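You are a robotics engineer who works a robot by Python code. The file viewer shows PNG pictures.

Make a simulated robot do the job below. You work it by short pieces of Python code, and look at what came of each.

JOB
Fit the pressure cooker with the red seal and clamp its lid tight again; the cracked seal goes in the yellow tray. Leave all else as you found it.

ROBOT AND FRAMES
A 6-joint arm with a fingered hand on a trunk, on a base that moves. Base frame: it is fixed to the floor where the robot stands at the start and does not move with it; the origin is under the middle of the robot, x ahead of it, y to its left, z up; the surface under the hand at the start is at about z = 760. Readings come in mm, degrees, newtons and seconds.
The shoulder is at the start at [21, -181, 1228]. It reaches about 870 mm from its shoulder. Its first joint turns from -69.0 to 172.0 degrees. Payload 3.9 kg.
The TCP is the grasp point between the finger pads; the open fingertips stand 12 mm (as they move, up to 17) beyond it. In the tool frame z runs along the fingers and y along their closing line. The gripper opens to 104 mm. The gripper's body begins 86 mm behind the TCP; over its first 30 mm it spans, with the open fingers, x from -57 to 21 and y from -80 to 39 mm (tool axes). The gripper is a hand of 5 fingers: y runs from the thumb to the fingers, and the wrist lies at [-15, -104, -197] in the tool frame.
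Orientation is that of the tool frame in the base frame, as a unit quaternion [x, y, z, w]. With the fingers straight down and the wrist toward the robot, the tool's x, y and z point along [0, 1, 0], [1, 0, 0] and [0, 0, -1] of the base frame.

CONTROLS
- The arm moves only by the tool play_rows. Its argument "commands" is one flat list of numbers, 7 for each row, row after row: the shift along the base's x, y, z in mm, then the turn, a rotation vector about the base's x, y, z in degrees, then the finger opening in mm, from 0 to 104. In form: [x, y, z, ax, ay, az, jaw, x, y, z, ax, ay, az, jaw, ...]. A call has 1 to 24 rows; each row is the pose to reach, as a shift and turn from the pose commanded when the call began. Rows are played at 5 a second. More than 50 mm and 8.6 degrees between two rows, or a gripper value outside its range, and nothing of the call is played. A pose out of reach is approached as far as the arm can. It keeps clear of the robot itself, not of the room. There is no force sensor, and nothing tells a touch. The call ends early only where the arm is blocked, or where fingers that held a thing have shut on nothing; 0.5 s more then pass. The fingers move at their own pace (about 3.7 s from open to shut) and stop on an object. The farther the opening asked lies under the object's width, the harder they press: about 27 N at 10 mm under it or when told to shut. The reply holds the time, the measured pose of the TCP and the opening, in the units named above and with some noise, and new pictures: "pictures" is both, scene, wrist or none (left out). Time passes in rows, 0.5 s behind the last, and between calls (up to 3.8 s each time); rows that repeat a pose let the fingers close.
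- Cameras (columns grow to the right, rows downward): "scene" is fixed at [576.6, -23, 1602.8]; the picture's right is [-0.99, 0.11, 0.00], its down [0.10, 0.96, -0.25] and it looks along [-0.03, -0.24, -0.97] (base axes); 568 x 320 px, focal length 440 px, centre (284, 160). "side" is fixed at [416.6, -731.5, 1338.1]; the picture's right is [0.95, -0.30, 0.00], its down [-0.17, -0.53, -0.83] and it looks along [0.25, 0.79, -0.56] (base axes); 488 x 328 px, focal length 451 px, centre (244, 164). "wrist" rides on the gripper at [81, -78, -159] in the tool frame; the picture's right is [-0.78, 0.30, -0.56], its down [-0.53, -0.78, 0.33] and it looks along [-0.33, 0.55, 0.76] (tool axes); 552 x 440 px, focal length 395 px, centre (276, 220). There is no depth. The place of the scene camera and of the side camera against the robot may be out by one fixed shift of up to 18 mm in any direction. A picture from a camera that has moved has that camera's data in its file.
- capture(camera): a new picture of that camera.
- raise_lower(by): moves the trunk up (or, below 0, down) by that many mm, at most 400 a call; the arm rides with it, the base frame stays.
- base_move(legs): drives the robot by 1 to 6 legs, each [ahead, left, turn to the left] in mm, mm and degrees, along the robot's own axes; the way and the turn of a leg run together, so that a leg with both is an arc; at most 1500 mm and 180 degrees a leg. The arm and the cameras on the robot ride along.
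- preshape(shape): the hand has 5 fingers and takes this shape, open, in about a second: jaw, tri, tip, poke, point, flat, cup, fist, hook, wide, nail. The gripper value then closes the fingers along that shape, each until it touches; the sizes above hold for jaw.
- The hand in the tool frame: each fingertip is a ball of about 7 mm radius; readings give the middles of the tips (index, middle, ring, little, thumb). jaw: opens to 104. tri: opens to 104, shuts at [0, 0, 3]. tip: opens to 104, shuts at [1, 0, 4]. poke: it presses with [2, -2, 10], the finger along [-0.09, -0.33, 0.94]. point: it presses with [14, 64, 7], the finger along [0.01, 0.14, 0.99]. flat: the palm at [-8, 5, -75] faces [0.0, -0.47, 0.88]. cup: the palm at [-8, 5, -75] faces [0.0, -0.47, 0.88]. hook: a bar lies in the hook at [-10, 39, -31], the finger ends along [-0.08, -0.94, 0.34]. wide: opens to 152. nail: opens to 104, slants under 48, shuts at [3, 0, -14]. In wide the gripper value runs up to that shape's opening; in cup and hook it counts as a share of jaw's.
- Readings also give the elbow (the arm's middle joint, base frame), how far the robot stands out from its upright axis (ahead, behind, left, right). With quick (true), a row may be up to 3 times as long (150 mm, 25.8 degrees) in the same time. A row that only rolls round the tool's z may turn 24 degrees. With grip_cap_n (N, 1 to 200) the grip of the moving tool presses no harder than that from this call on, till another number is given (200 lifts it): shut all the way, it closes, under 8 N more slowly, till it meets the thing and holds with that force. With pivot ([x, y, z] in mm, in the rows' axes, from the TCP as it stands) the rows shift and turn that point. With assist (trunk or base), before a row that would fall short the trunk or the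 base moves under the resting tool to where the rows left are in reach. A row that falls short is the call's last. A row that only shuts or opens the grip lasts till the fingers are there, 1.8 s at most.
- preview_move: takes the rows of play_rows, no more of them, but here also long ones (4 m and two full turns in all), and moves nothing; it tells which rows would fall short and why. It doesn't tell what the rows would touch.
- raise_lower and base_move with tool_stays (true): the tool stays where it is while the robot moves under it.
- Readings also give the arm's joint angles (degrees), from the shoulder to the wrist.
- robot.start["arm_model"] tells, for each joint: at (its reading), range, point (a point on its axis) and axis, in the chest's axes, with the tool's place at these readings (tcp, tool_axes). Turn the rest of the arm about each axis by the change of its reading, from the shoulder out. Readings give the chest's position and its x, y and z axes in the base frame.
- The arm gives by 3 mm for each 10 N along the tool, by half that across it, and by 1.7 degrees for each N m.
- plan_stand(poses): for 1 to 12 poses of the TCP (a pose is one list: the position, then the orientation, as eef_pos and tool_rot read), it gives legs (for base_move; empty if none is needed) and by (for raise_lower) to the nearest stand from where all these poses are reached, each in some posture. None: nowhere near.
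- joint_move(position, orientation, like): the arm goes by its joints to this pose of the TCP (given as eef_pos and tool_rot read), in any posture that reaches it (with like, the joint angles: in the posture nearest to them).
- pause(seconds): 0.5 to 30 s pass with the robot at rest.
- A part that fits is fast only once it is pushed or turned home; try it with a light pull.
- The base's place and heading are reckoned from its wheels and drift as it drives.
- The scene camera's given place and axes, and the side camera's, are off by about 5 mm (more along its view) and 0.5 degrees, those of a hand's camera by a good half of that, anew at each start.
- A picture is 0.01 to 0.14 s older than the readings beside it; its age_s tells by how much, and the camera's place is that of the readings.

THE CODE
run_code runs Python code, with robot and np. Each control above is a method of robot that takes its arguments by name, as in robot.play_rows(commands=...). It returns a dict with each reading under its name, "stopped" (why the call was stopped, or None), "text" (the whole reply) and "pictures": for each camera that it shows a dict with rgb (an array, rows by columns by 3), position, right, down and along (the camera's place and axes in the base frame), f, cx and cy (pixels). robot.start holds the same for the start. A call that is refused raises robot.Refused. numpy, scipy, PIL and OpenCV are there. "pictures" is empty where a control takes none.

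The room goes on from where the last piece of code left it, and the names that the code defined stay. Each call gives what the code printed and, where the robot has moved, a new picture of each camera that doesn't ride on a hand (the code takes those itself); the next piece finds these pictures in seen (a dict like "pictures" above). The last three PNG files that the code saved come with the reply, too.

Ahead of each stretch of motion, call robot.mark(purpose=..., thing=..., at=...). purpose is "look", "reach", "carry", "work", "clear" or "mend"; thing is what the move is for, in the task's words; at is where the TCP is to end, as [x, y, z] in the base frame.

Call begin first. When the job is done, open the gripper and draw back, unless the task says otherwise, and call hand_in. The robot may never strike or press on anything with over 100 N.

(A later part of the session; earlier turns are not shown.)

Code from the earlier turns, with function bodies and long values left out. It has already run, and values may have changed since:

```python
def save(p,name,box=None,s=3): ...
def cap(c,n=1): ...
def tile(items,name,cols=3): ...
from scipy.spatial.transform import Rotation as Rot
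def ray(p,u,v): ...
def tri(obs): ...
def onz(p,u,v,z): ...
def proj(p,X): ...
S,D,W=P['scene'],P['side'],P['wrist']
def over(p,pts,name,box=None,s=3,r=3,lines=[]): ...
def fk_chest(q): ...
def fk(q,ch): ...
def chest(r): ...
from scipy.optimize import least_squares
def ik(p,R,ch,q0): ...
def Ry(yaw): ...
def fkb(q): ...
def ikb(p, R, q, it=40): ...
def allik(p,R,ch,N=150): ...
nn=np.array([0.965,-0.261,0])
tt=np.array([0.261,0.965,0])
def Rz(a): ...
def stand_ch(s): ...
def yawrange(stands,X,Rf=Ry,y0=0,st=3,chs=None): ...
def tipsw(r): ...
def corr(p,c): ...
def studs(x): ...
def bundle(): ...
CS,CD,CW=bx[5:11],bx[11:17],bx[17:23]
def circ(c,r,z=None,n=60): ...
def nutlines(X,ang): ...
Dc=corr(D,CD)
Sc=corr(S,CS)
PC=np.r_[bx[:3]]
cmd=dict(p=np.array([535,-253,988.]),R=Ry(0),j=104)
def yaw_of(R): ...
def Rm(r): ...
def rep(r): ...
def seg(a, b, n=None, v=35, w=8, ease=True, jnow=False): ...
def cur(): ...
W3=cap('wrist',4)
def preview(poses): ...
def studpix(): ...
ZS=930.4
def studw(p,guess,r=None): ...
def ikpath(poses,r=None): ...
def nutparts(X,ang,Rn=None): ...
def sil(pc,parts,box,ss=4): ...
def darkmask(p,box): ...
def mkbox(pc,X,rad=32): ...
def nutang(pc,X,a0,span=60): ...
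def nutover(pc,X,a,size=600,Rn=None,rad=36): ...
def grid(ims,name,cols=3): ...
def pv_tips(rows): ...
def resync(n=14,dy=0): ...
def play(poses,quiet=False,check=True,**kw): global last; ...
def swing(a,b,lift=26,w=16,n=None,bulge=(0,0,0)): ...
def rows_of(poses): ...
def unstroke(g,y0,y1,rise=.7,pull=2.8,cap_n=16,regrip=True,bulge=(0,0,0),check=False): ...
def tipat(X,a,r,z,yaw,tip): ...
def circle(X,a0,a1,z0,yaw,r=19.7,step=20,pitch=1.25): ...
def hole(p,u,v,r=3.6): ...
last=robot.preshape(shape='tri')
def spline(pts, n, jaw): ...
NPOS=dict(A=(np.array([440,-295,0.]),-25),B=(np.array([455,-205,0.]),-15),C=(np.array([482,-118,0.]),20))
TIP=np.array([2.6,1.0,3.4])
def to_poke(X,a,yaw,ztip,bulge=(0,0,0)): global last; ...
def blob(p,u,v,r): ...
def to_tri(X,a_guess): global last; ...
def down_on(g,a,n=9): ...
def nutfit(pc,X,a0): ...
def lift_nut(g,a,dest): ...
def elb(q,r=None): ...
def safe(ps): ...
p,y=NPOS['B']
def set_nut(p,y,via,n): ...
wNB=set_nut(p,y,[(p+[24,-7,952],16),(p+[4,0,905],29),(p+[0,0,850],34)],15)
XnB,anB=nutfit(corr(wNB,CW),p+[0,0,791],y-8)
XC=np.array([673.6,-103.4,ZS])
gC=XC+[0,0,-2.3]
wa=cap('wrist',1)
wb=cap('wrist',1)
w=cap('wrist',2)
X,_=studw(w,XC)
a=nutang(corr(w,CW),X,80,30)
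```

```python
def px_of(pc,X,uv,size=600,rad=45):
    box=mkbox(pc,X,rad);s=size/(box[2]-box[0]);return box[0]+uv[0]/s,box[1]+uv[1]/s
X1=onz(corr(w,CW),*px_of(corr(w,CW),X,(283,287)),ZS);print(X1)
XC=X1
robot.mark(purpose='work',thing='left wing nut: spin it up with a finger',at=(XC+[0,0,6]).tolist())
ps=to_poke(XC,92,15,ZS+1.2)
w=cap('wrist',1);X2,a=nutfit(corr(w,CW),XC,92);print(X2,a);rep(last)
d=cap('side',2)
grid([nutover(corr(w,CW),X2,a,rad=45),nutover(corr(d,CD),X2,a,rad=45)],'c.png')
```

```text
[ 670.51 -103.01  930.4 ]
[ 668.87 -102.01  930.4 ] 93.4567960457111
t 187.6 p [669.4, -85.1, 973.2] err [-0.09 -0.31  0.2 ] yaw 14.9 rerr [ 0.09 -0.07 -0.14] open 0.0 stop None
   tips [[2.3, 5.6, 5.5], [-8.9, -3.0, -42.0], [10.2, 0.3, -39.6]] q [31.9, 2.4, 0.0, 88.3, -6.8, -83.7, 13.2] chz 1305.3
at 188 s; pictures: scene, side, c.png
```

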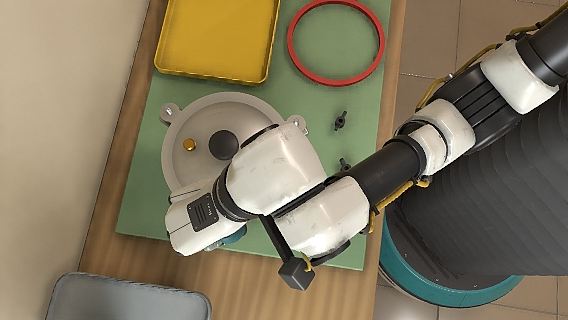

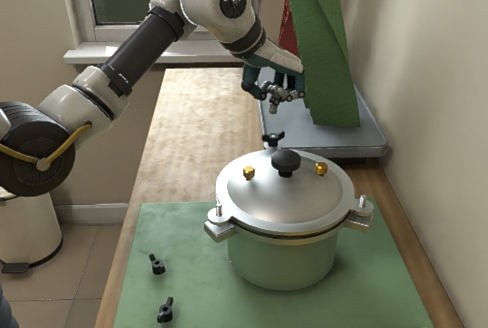

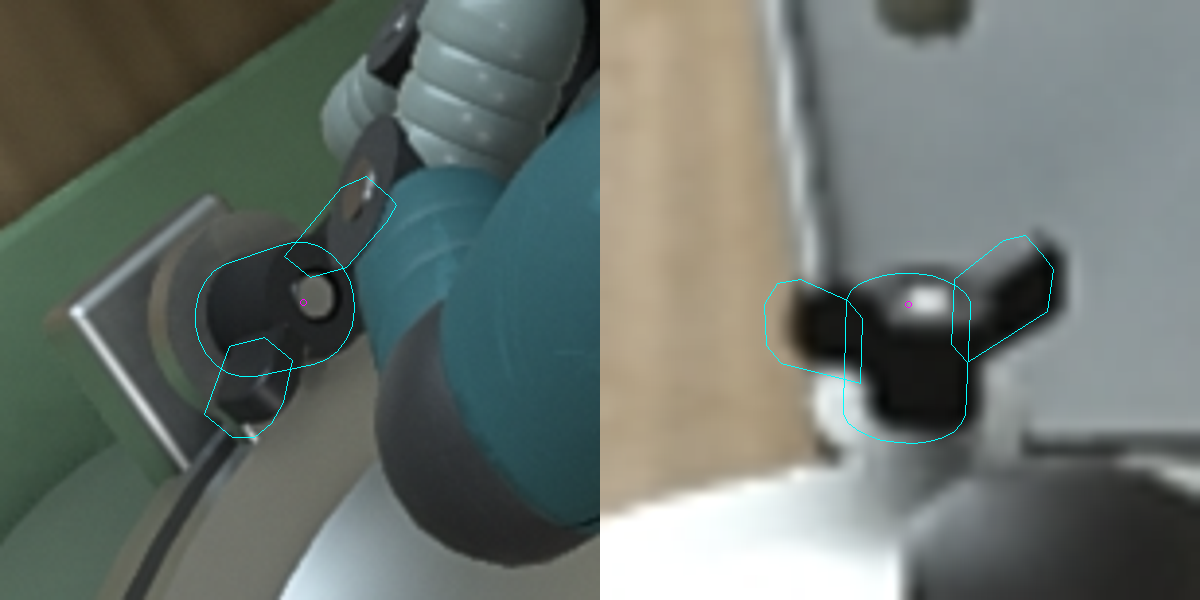

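```python
XC=np.array([671,-102.8,ZS])
ps=safe(seg(cur(),(tipat(XC,92,21,ZS+1.4,15,TIP),15,0),n=4)+circle(XC,92,1687,ZS+1.4,15,r=20.3,step=23.5))
ds=[]
for i in range(0,len(ps),24):
    play(ps[i:i+24],check=False);ds.append(cap('side',1))
robot.mark(purpose='reach',thing='left wing nut',at=(XC+[0,0,2]).tolist())
w,aC=to_tri(XC,15)
X,aC=nutfit(corr(w,CW),XC+[0,0,5],aC);print(X,aC)
d=cap('side',2)
grid([nutover(corr(q,CD),XC,aC,400) for q in ds]+[nutover(corr(d,CD),X,aC,400),nutover(corr(w,CW),X,aC,400)],'c.png')
```

```text
t 192.9 p [651.0, -111.3, 935.1] err [-0.77  1.58 -1.73] yaw 14.9 rerr [ 0.07  0.09 -0.14] open 0.0 stop None
   tips [[3.0, -3.6, 2.3], [-9.2, -4.0, -47.1], [6.2, -2.6, -40.9]] q [24.4, 4.8, 0.0, 92.6, -4.6, -80.6, 14.0] chz 1305.3
t 198.3 p [685.7, -90.6, 939.6] err [0.4  0.85 0.82] yaw 14.9 rerr [ 0.09 -0.07 -0.14] open 0.0 stop None
   tips [[1.8, 2.6, 4.1], [-9.2, -4.0, -47.1], [6.2, -2.6, -40.9]] q [31.4, 4.0, 0.0, 82.1, -5.4, -76.9, 13.8] chz 1305.3
t 203.6 p [664.5, -124.1, 941.9] err [1.72 0.16 1.16] yaw 14.9 rerr [ 0.09 -0.07 -0.14] open 0.0 stop None
   tips [[3.6, 0.6, 2.9], [-9.2, -4.0, -47.1], [6.2, -2.6, -40.9]] q [25.7, 7.5, 0.0, 91.4, -1.9, -80.7, 14.0] chz 1305.3
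nut angle 18.0
[ 671.73 -102.47  935.4 ] 18.332396606419238
at 206 s; pictures: scene, side, c.png
```

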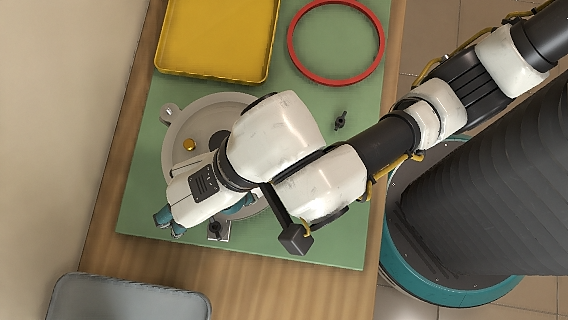

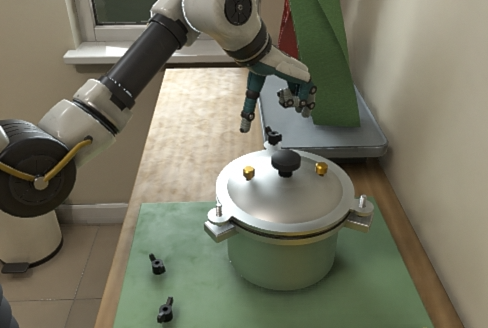

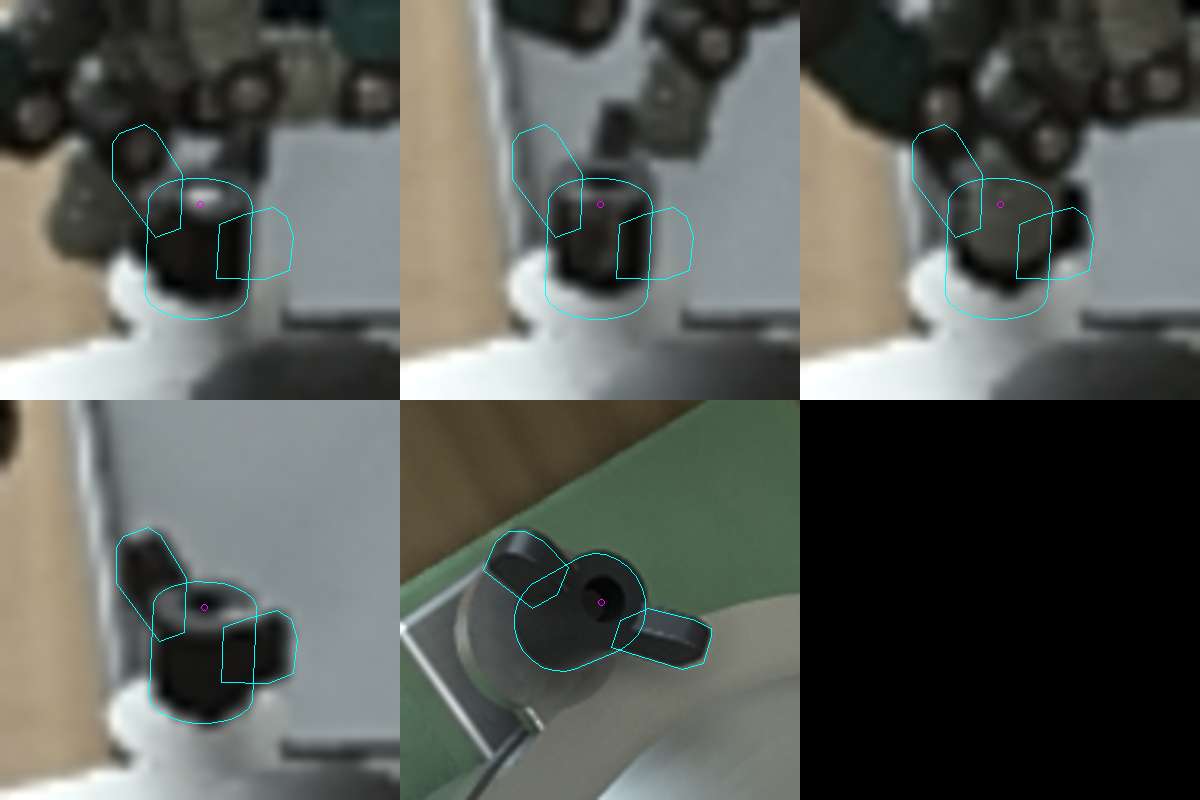

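```python
XC=np.array([671.3,-102.7,ZS]);gC=XC+[0,0,2.2]
down_on(gC,18)
play([(gC,Ry(18),0)],grip_cap_n=12)
robot.mark(purpose='carry',thing='left wing nut',at=(NPOS['C'][0]+[0,0,787]).tolist())
print(lift_nut(gC,18,None))
```

```text
t 208.9 p [671.5, -102.7, 932.6] err [0.2 0.  0. ] yaw 17.7 rerr [ 0.11  0.35 -0.34] open 27.4 stop None
   tips [[7.8, 22.0, 3.6], [-7.4, 21.1, 3.6], [-0.4, -22.5, 3.3]] q [27.9, 5.5, 0.0, 86.8, -2.0, -78.1, 11.3] chz 1305.3
t 210.5 p [671.2, -102.9, 933.0] err [-0.1 -0.2  0.4] yaw 17.7 rerr [ 0.13  0.19 -0.34] open 9.8 stop None
   tips [[9.1, 11.4, 4.5], [-9.1, 11.8, 4.0], [-0.4, -12.9, 2.9]] q [27.8, 5.6, 0.0, 86.9, -2.0, -78.1, 11.3] chz 1305.3
t 211.6 p [672.1, -104.5, 937.4] err [ 0.8 -1.8 -0.2] yaw 35.6 rerr [-0.2   0.1  -0.36] open 9.8 stop None
   tips [[9.1, 11.4, 4.5], [-9.1, 11.8, 4.0], [-0.4, -12.9, 2.9]] q [28.7, 10.6, 0.0, 87.8, 13.8, -79.5, -5.6] chz 1305.3
t 212.9 p [672.0, -103.2, 960.7] err [ 0.7 -0.5  0.1] yaw 41.6 rerr [-0.21  0.09 -0.41] open 9.2 stop None
   tips [[9.1, 11.4, 4.5], [-9.1, 11.8, 4.0], [-0.4, -12.9, 2.9]] q [30.6, 12.5, 0.0, 89.6, 19.2, -83.4, -10.2] chz 1305.3
True
at 213 s; pictures: scene, side, c.png
```

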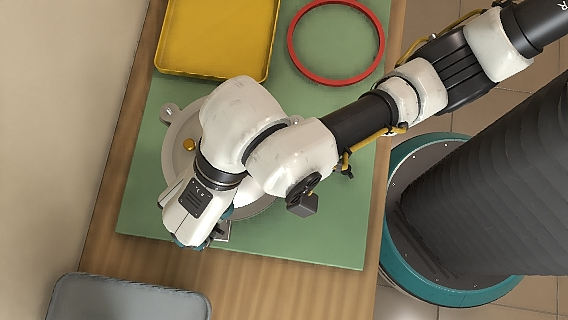

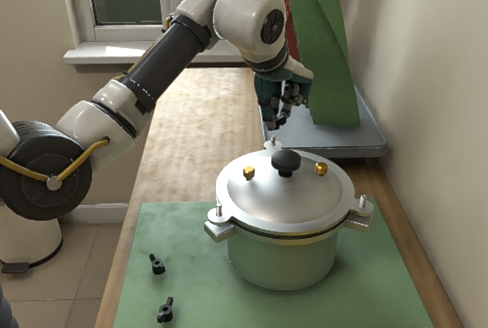

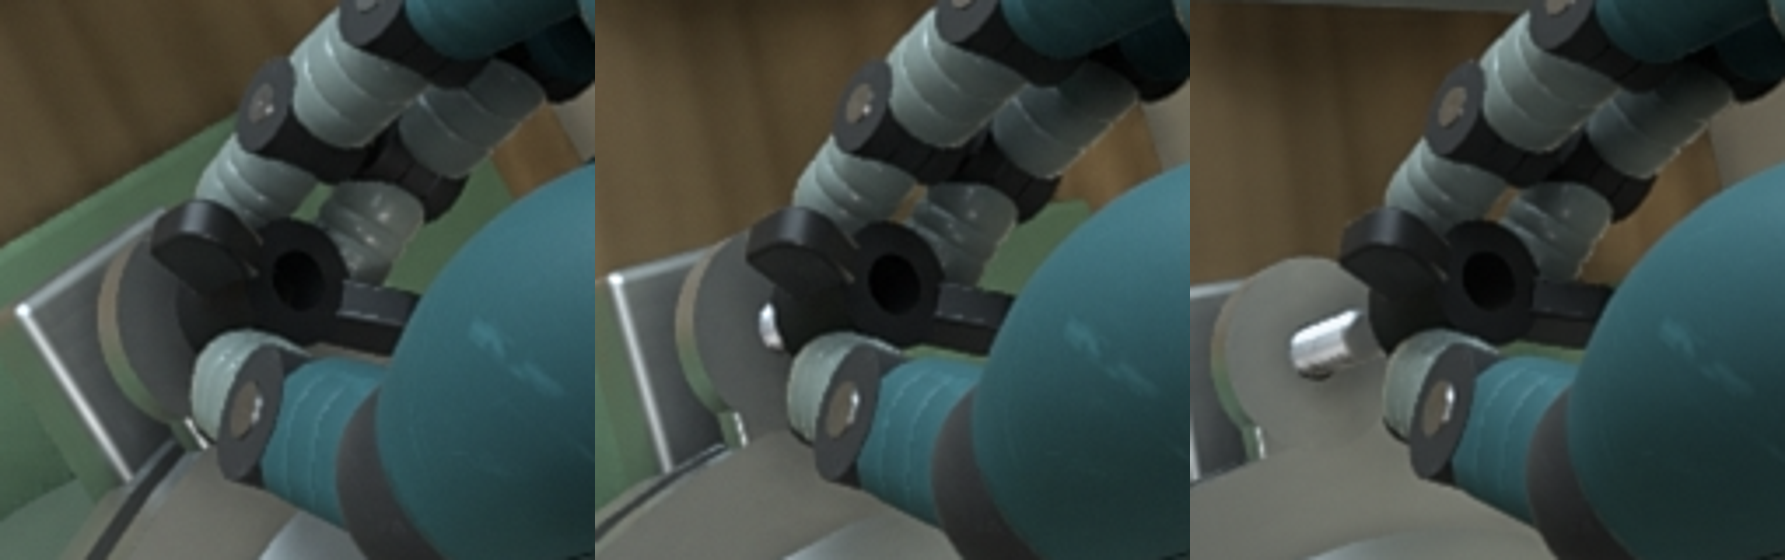

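```python
p,y=NPOS['C']
wNC=set_nut(p,y,[(np.array([570,-105,962]),52),(p+[22,0,930],60),(p+[0,0,860],y)],17)
sL=cap('scene',4);dL=cap('side',4)
def wcam(p,R):
    # corrected wrist camera for a tool pose
    Rl=Rm(last);pl=np.array(last['eef_pos']);c=corr(wNC,CW);q=dict(c)
    q['position']=R@Rl.T@(c['position']-pl)+p
    for k in('right','down','along'): q[k]=R@Rl.T@c[k]
    return q
WT=wcam(np.zeros(3),np.eye(3))
def wcam(p,R,rgb=None):
    q=dict(WT);q['position']=R@WT['position']+p
    for k in('right','down','along'): q[k]=R@WT[k]
    if rgb is not None:q['rgb']=rgb
    return q
for ph in range(-60,121,15): print(ph,proj(WT,[120*np.cos(np.radians(ph)),120*np.sin(np.radians(ph)),46]))
L=[circ(PC,22.5,961),circ(PC,22.5,952),circ(PC,11,946),circ(PC,11,935)]
grid([over(corr(W3,CW),[],None,(215,0,325,110),7,lines=L),over(Dc,[],None,(264,140,308,184),17.5,lines=L)],'c.png')
```

```text
t 217.9 p [475.7, -117.6, 787.7] err [0.7 0.4 0.7] yaw 62.1 rerr [ 0.11 -0.03  0.09] open 8.4 stop None
   tips [[6.9, 10.8, 3.6], [-9.1, 11.8, 4.0], [-2.0, -12.8, 3.6]] q [-4.3, 6.2, 0.0, 106.1, 25.1, -69.1, -31.7] chz 1306.6
t 219.5 p [476.2, -118.2, 787.6] err [ 1.2 -0.2  0.6] yaw 62.1 rerr [0.25 0.06 0.09] open 28.6 stop None
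   tips [[8.4, 21.7, 3.3], [-9.4, 21.9, 5.0], [-1.2, -23.7, 2.7]] q [-4.3, 6.3, 0.0, 105.9, 25.2, -69.0, -31.8] chz 1306.5
-60 [  8.84 476.12]
-45 [-22.65 400.22]
-30 [-27.5  319.62]
-15 [ -8.37 246.74]
0 [ 27.83 189.43]
15 [ 73.4  150.31]
30 [122.11 128.42]
45 [169.85 121.19]
60 [214.25 125.76]
75 [254.11 139.62]
90 [288.92 160.82]
105 [318.43 187.97]
120 [342.49 220.05]
at 219 s; pictures: scene, side, c.png
```

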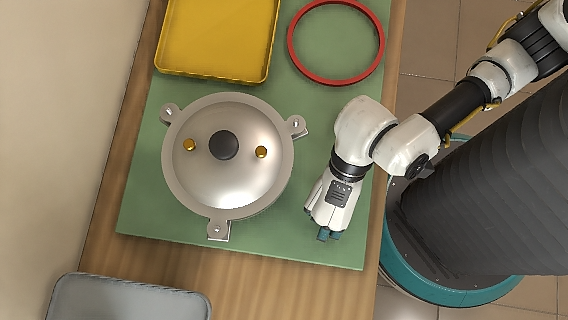

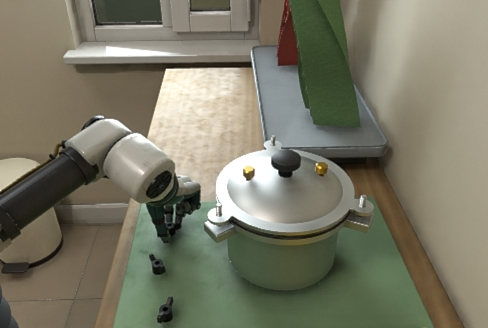

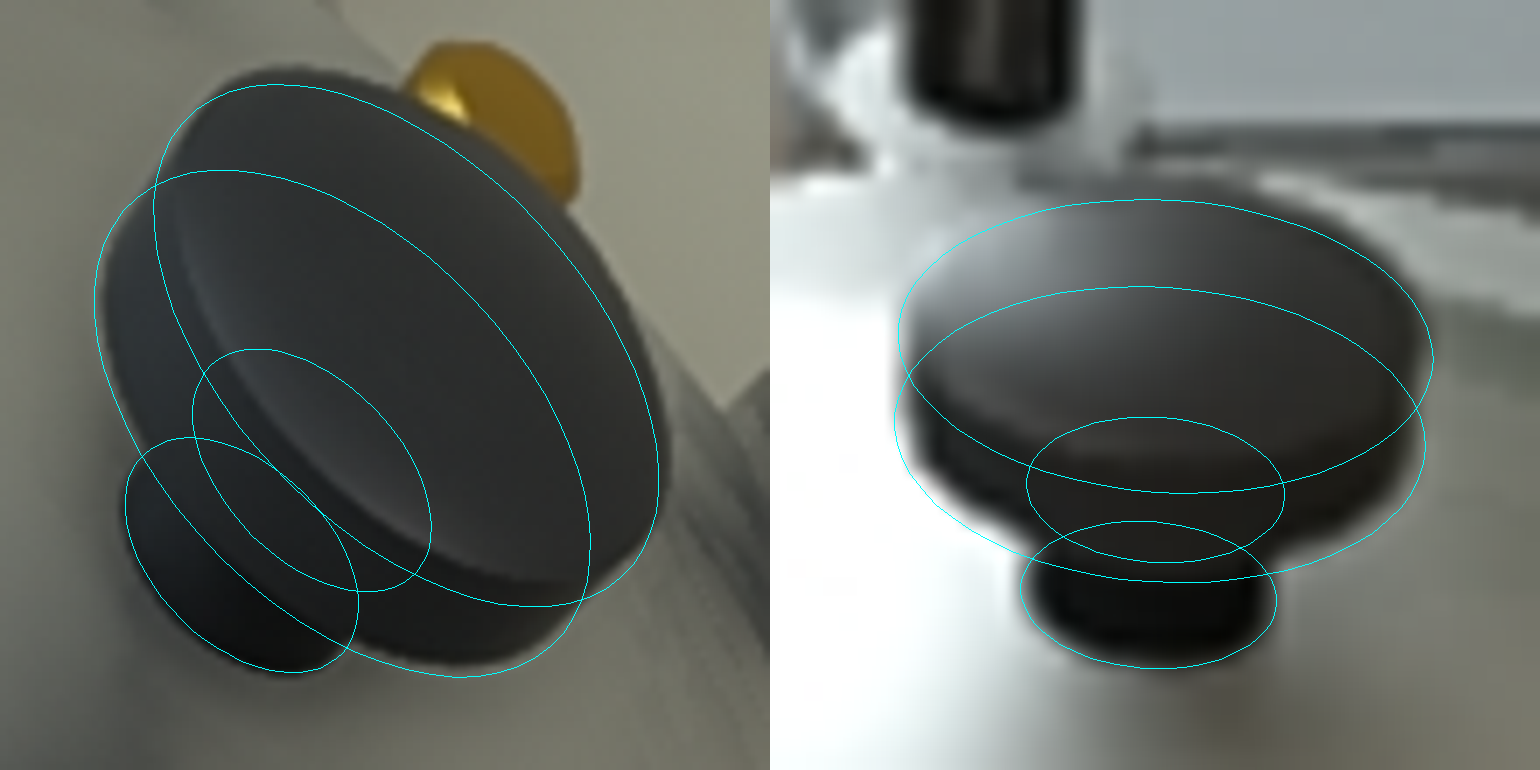

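```python
def cen(p,u,v,r,fn):
    a=p['rgb'].astype(float);yy,xx=np.mgrid[0:a.shape[0],0:a.shape[1]];wt=fn(a)
    for i in range(3):
        w_=wt*((xx+.5-u)**2+(yy+.5-v)**2<r*r);u,v=(w_*(xx+.5)).sum()/w_.sum(),(w_*(yy+.5)).sum()/w_.sum()
    return u,v
brass=lambda a:np.clip(((a[...,0]-a[...,2])/(a[...,0]+5)-.33)/.3,0,1)
def valves(s,g=((261,152.5),(189.5,143))): return np.array([onz(Sc,*cen(s,u,v,10,brass),942) for u,v in g])
v0=valves(S);v1=valves(sL);print(v0,v1)
ang=lambda v:np.degrees(np.arctan2(*(v[1]-v[0])[[1,0]]))
PC1=PC+(v1.mean(0)-v0.mean(0));TH1=195.3+ang(v1)-ang(v0);print(PC1,TH1,ang(v0),studs([*PC1,119.7,TH1]))
gK=np.r_[PC1[:2],955]+Ry(60)@[0,-.5,0]
robot.mark(purpose='reach',thing='lid knob',at=gK.tolist())
ps=spline([cur()[:2],(p+[0,0,860],y),(p+[15,-8,950],60),(p+[90,-55,1003],60),(gK+[-12,7,45],60),(gK+[0,0,24],60),(gK,60)],20,62)
ps=[(a,b,30 if i<3 else 62) for i,(a,b,c) in enumerate(ps)]
play(safe(ps))
wK=cap('wrist',2)
ST1=studs([*PC1,119.7,TH1])
over(corr(wK,CW),list(ST1.values()),'c.png',s=2.5,lines=[circ(PC1,22,963.5),circ(PC1,22,953.5),circ(PC1,106,ZS-18)])
```

```text
[[ 593.88 -206.37  942.  ]
 [ 700.66 -234.66  942.  ]] [[ 593.31 -208.08  942.  ]
 [ 701.54 -230.59  942.  ]]
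[ 647.27 -219.23  930.37] 198.38669185977642 -14.838853267666325 {'A': array([ 533.68, -256.99,  930.37]), 'B': array([ 736.76, -298.72,  930.37]), 'C': array([ 671.37, -101.98,  930.37])}
t 224.7 p [647.9, -219.9, 955.8] err [ 0.88 -0.24  0.8 ] yaw 59.7 rerr [ 0.03  0.11 -0.27] open 62.0 stop None
   tips [[8.7, 37.4, 4.2], [-9.2, 38.0, 3.5], [0.0, -39.0, 2.4]] q [18.4, 38.3, 0.0, 97.6, 54.8, -79.8, -22.7] chz 1305.2
at 225 s; pictures: scene, side, c.png
```

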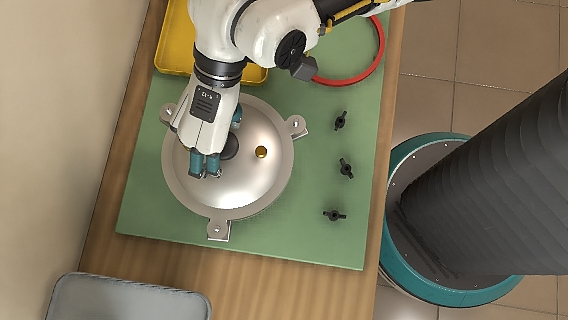

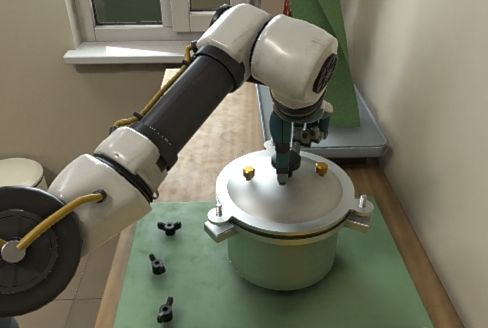

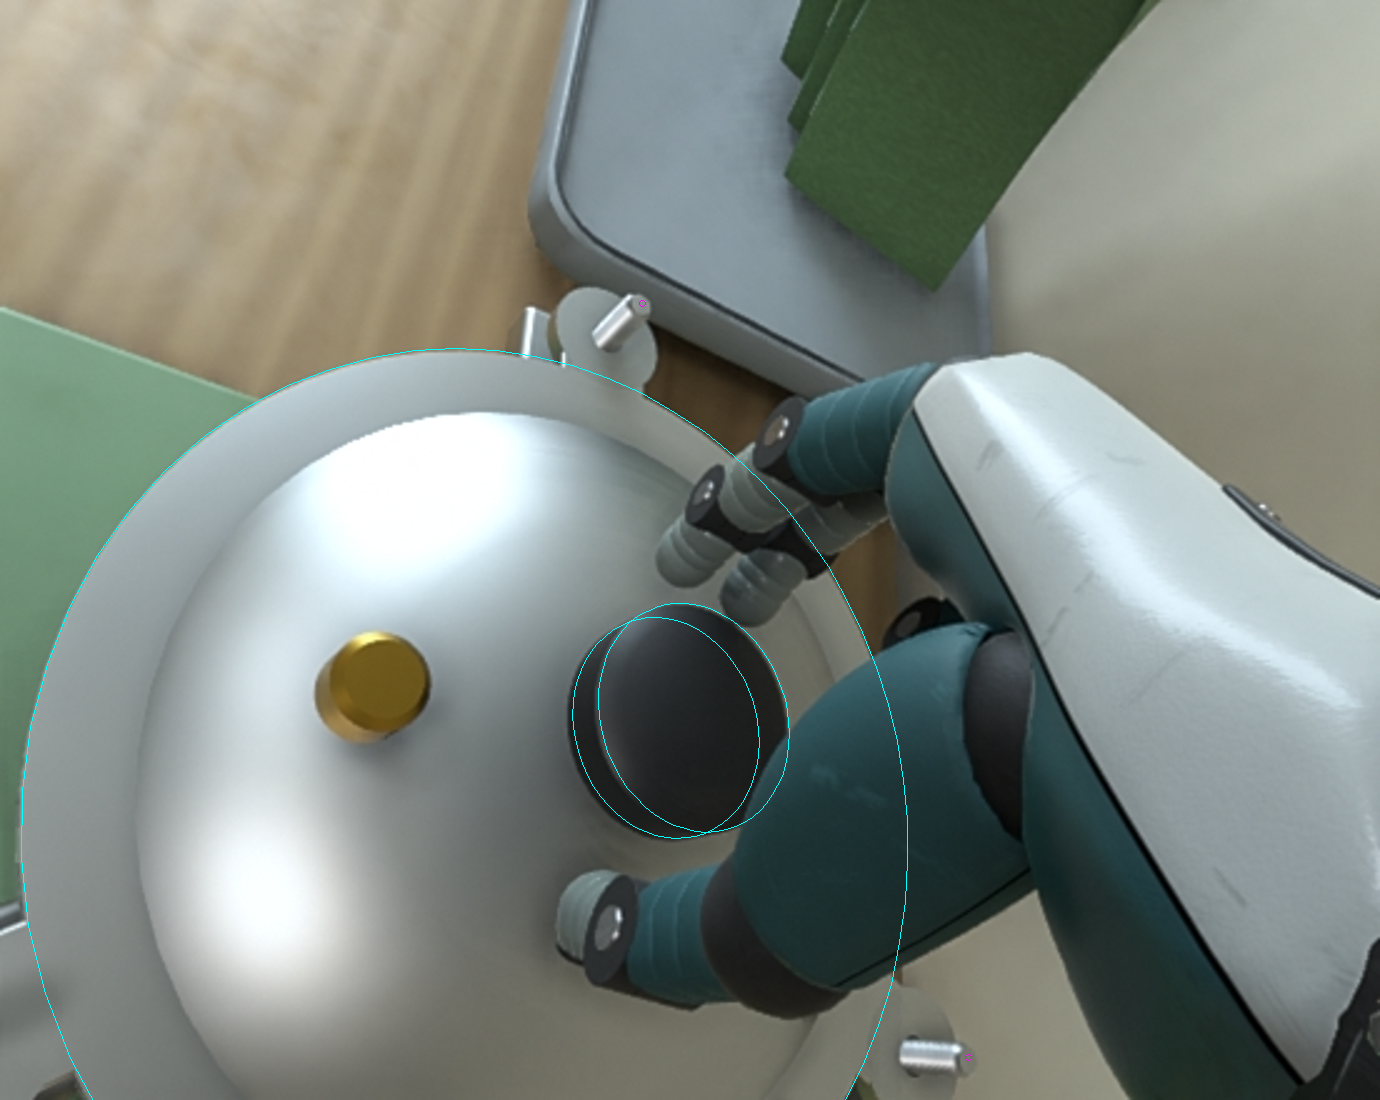

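```python
gK=gK+[-.8,0,-1]
play([(gK,Ry(60),62),(gK,Ry(60),20)],grip_cap_n=27,check=False)
wK1=cap('wrist',2);dK1=cap('side',2);sK1=cap('scene',2)
robot.mark(purpose='carry',thing='lid',at=[565,75,815])
play(seg(cur(),(gK+[0,0,12],60,20),n=5,ease=False),check=False)
wK2=cap('wrist',2);dK2=cap('side',2)
grid([over(corr(q,CW),[],None,(0,100,420,440),2) for q in (wK1,wK2)]+[over(corr(q,CD),[],None,(195,130,380,260),4.5) for q in (dK1,dK2)],'c.png',2)
```

```text
t 226.1 p [645.7, -221.1, 952.0] err [-0.52 -1.44 -2.  ] yaw 59.8 rerr [-0.21  0.53 -0.16] open 29.2 stop None
   tips [[9.0, 22.3, 4.4], [-10.4, 21.9, 4.9], [0.0, -23.0, 3.2]] q [18.1, 38.1, 0.0, 97.6, 54.6, -80.0, -22.8] chz 1305.2
t 227.5 p [645.6, -220.4, 962.4] err [-0.62 -0.74 -3.6 ] yaw 60.0 rerr [-0.16  0.28 -0.02] open 28.2 stop None
   tips [[9.2, 22.8, 3.2], [-10.0, 19.9, 4.0], [0.1, -23.7, 3.3]] q [18.5, 38.9, 0.0, 98.6, 55.2, -80.8, -21.9] chz 1305.2
at 227 s; pictures: scene, side, c.png
```

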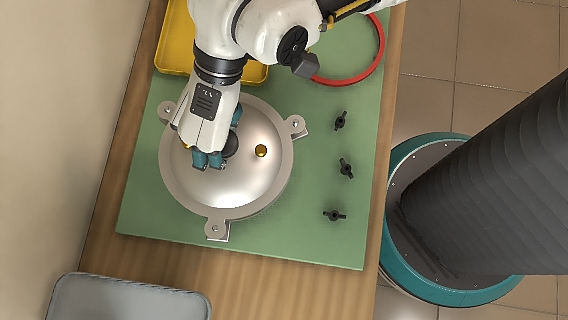

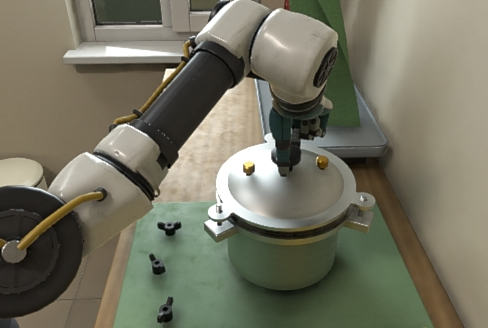

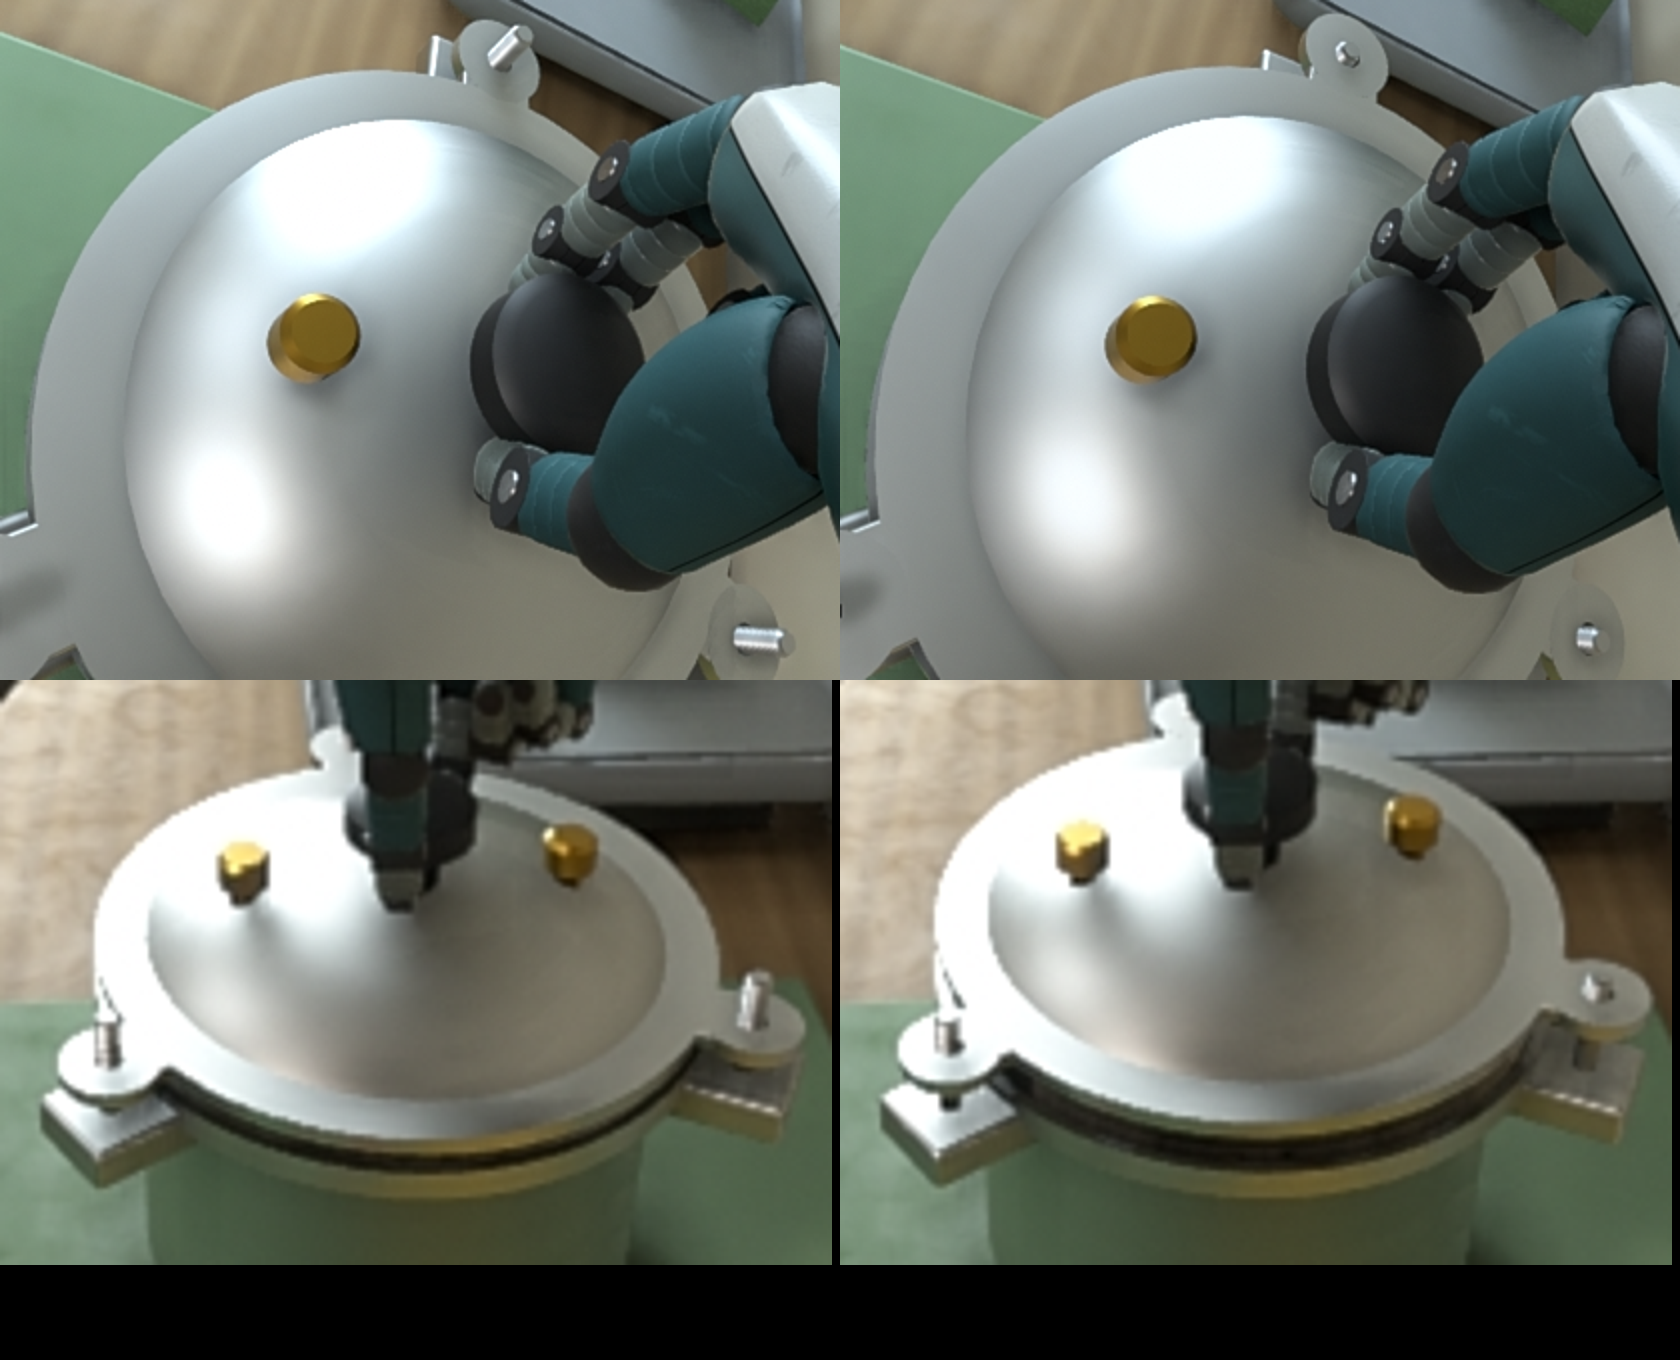

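```python
play(seg(cur(),(gK+[1.3,.6,22],60,20),n=3,ease=False)+seg((gK+[1.3,.6,22],60,20),(gK+[1.3,.6,46],60,20),n=6,ease=False),check=False)
wK3=cap('wrist',2);dK3=cap('side',2);sK3=cap('scene',2);rK3=last
grid([over(corr(q,CW),[],None,(0,100,420,440),2) for q in (wK2,wK3)]+[over(corr(q,CD),[],None,(195,120,380,260),4.5) for q in (dK2,dK3)],'c.png',2)
```

```text
t 229.7 p [649.5, -220.4, 1000.5] err [ 1.98 -1.34  0.5 ] yaw 59.9 rerr [-0.05  0.25 -0.13] open 27.4 stop None
   tips [[9.1, 20.9, 2.7], [-9.3, 18.0, 3.3], [1.4, -20.9, 1.8]] q [21.3, 41.3, 0.0, 101.2, 57.3, -84.3, -18.7] chz 1306.8
at 230 s; pictures: scene, side, c.png
```

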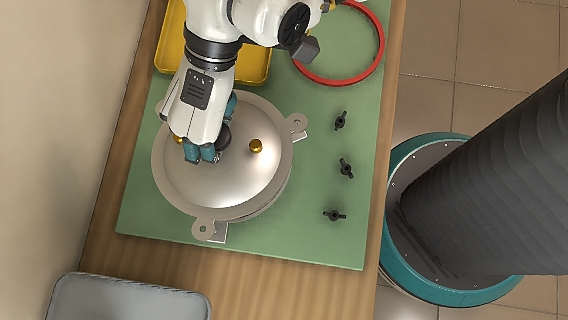

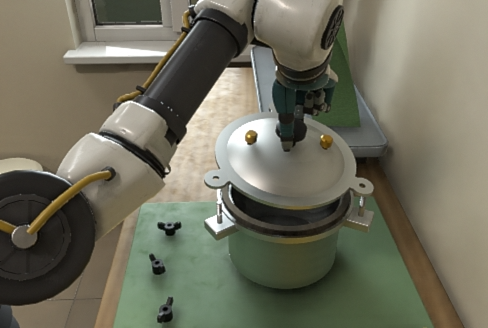

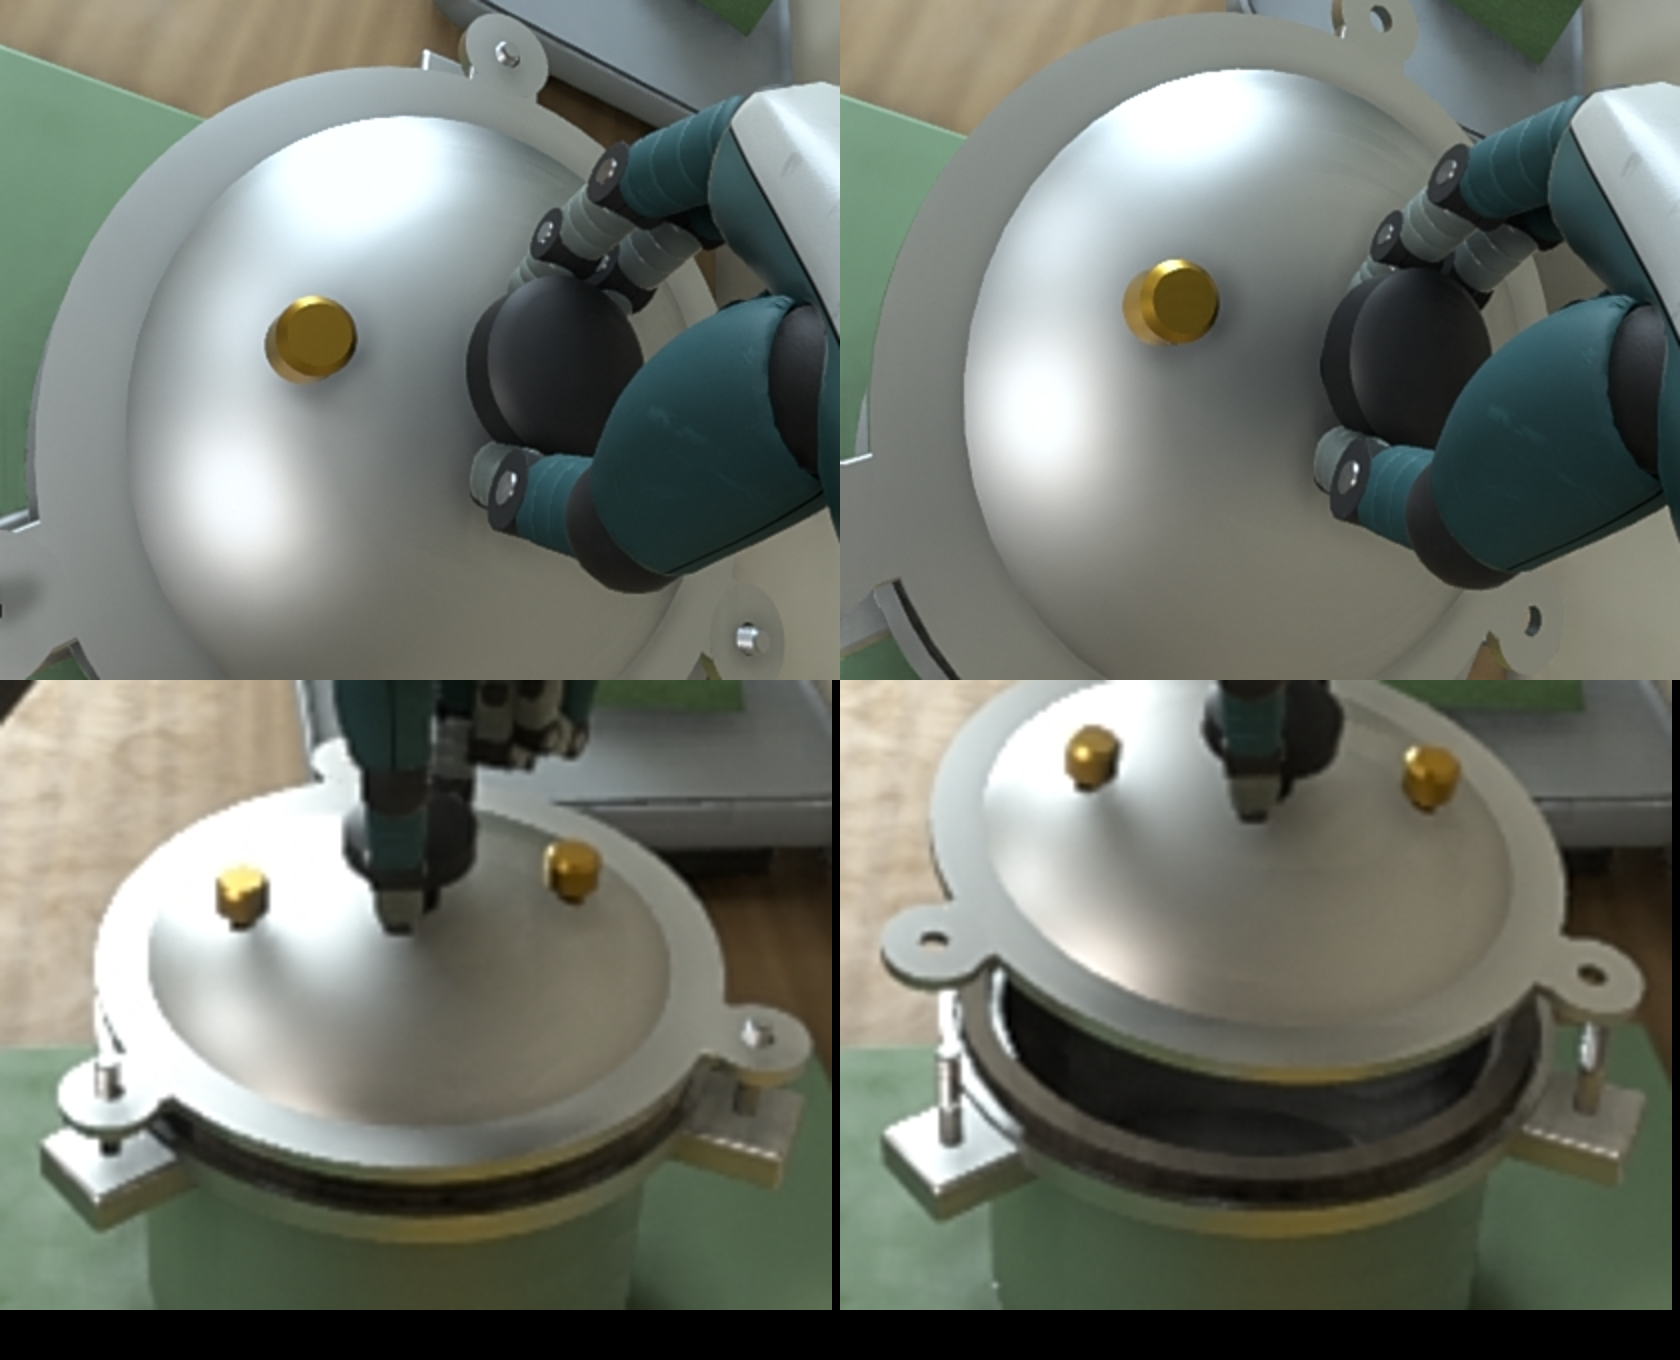

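```python
EAR={k:119.7*np.array([np.cos(np.radians(a)),np.sin(np.radians(a)),0]) for k,a in zip('ABC',(195,315,75))}
def lidfit(obs,x0):
    def f(x):
        R=Rot.from_rotvec(np.radians(x[3:]))
        return np.concatenate([(proj(pc,R.apply(EAR[k] if isinstance(k,str) else k)+x[:3])-[u,v])/sg for pc,k,u,v,sg in obs])
    s=least_squares(f,x0);print('lid',s.x,'res',s.fun);return s.x
xl=lidfit([(corr(wK3,CW),'C',270.5,109.5,1.5),(corr(wK3,CW),'B',346,410.5,1.5),(Dc,'A',215.7,177.6,.5),(Dc,'B',362,185.5,.5),(Sc,'A',298.5,121.5,.7),(Sc,'C',202.5,229,.7)],[647,-219,958,0,0,3])
RL=Rot.from_rotvec(np.radians(xl[3:])).as_matrix();print({k:RL@EAR[k]+xl[:3] for k in EAR})
def lidlines(x):
    R=Rot.from_rotvec(np.radians(x[3:]));L=[circ([0,0,0],106),circ([0,0,0],88),circ([0,0,51],22)]+[circ(EAR[k],r) for k in EAR for r in(5,16)]
    return [R.apply(l)+x[:3] for l in L]
LP=np.array([565,85,766.])
print([onz(Sc,*uv,790) for uv in ((211,305),(205,295),(195,291))],LP@nn,LP@tt)
grid([over(corr(wK3,CW),[],None,None,1.6,lines=lidlines(xl)),over(corr(sK3,CS),[],None,(120,60,420,320),2.7,lines=lidlines(xl)+lidlines(np.r_[LP,0,0,3])),over(corr(dK3,CD),[],None,(100,50,400,300),2.9,lines=lidlines(xl)+lidlines(np.r_[LP,0,0,3]))],'c.png',2)
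```

```text
lid [ 649.61 -209.88  964.48    9.39    3.58   -0.02] res [ 0.41 -0.28  0.38  0.61 -0.07 -0.25 -0.04  0.4  -1.14  0.68  1.33  0.05]
{'A': array([ 534.04, -240.99,  966.62]), 'B': array([ 733.62, -292.99,  945.43]), 'C': array([681.17, -95.66, 981.4 ])}
[array([708.66,  14.22, 790.  ]), array([717.96,  -3.41, 790.  ]), array([734.87, -11.92, 790.  ])] 523.0400000000001 229.49
at 230 s; pictures: c.png
```

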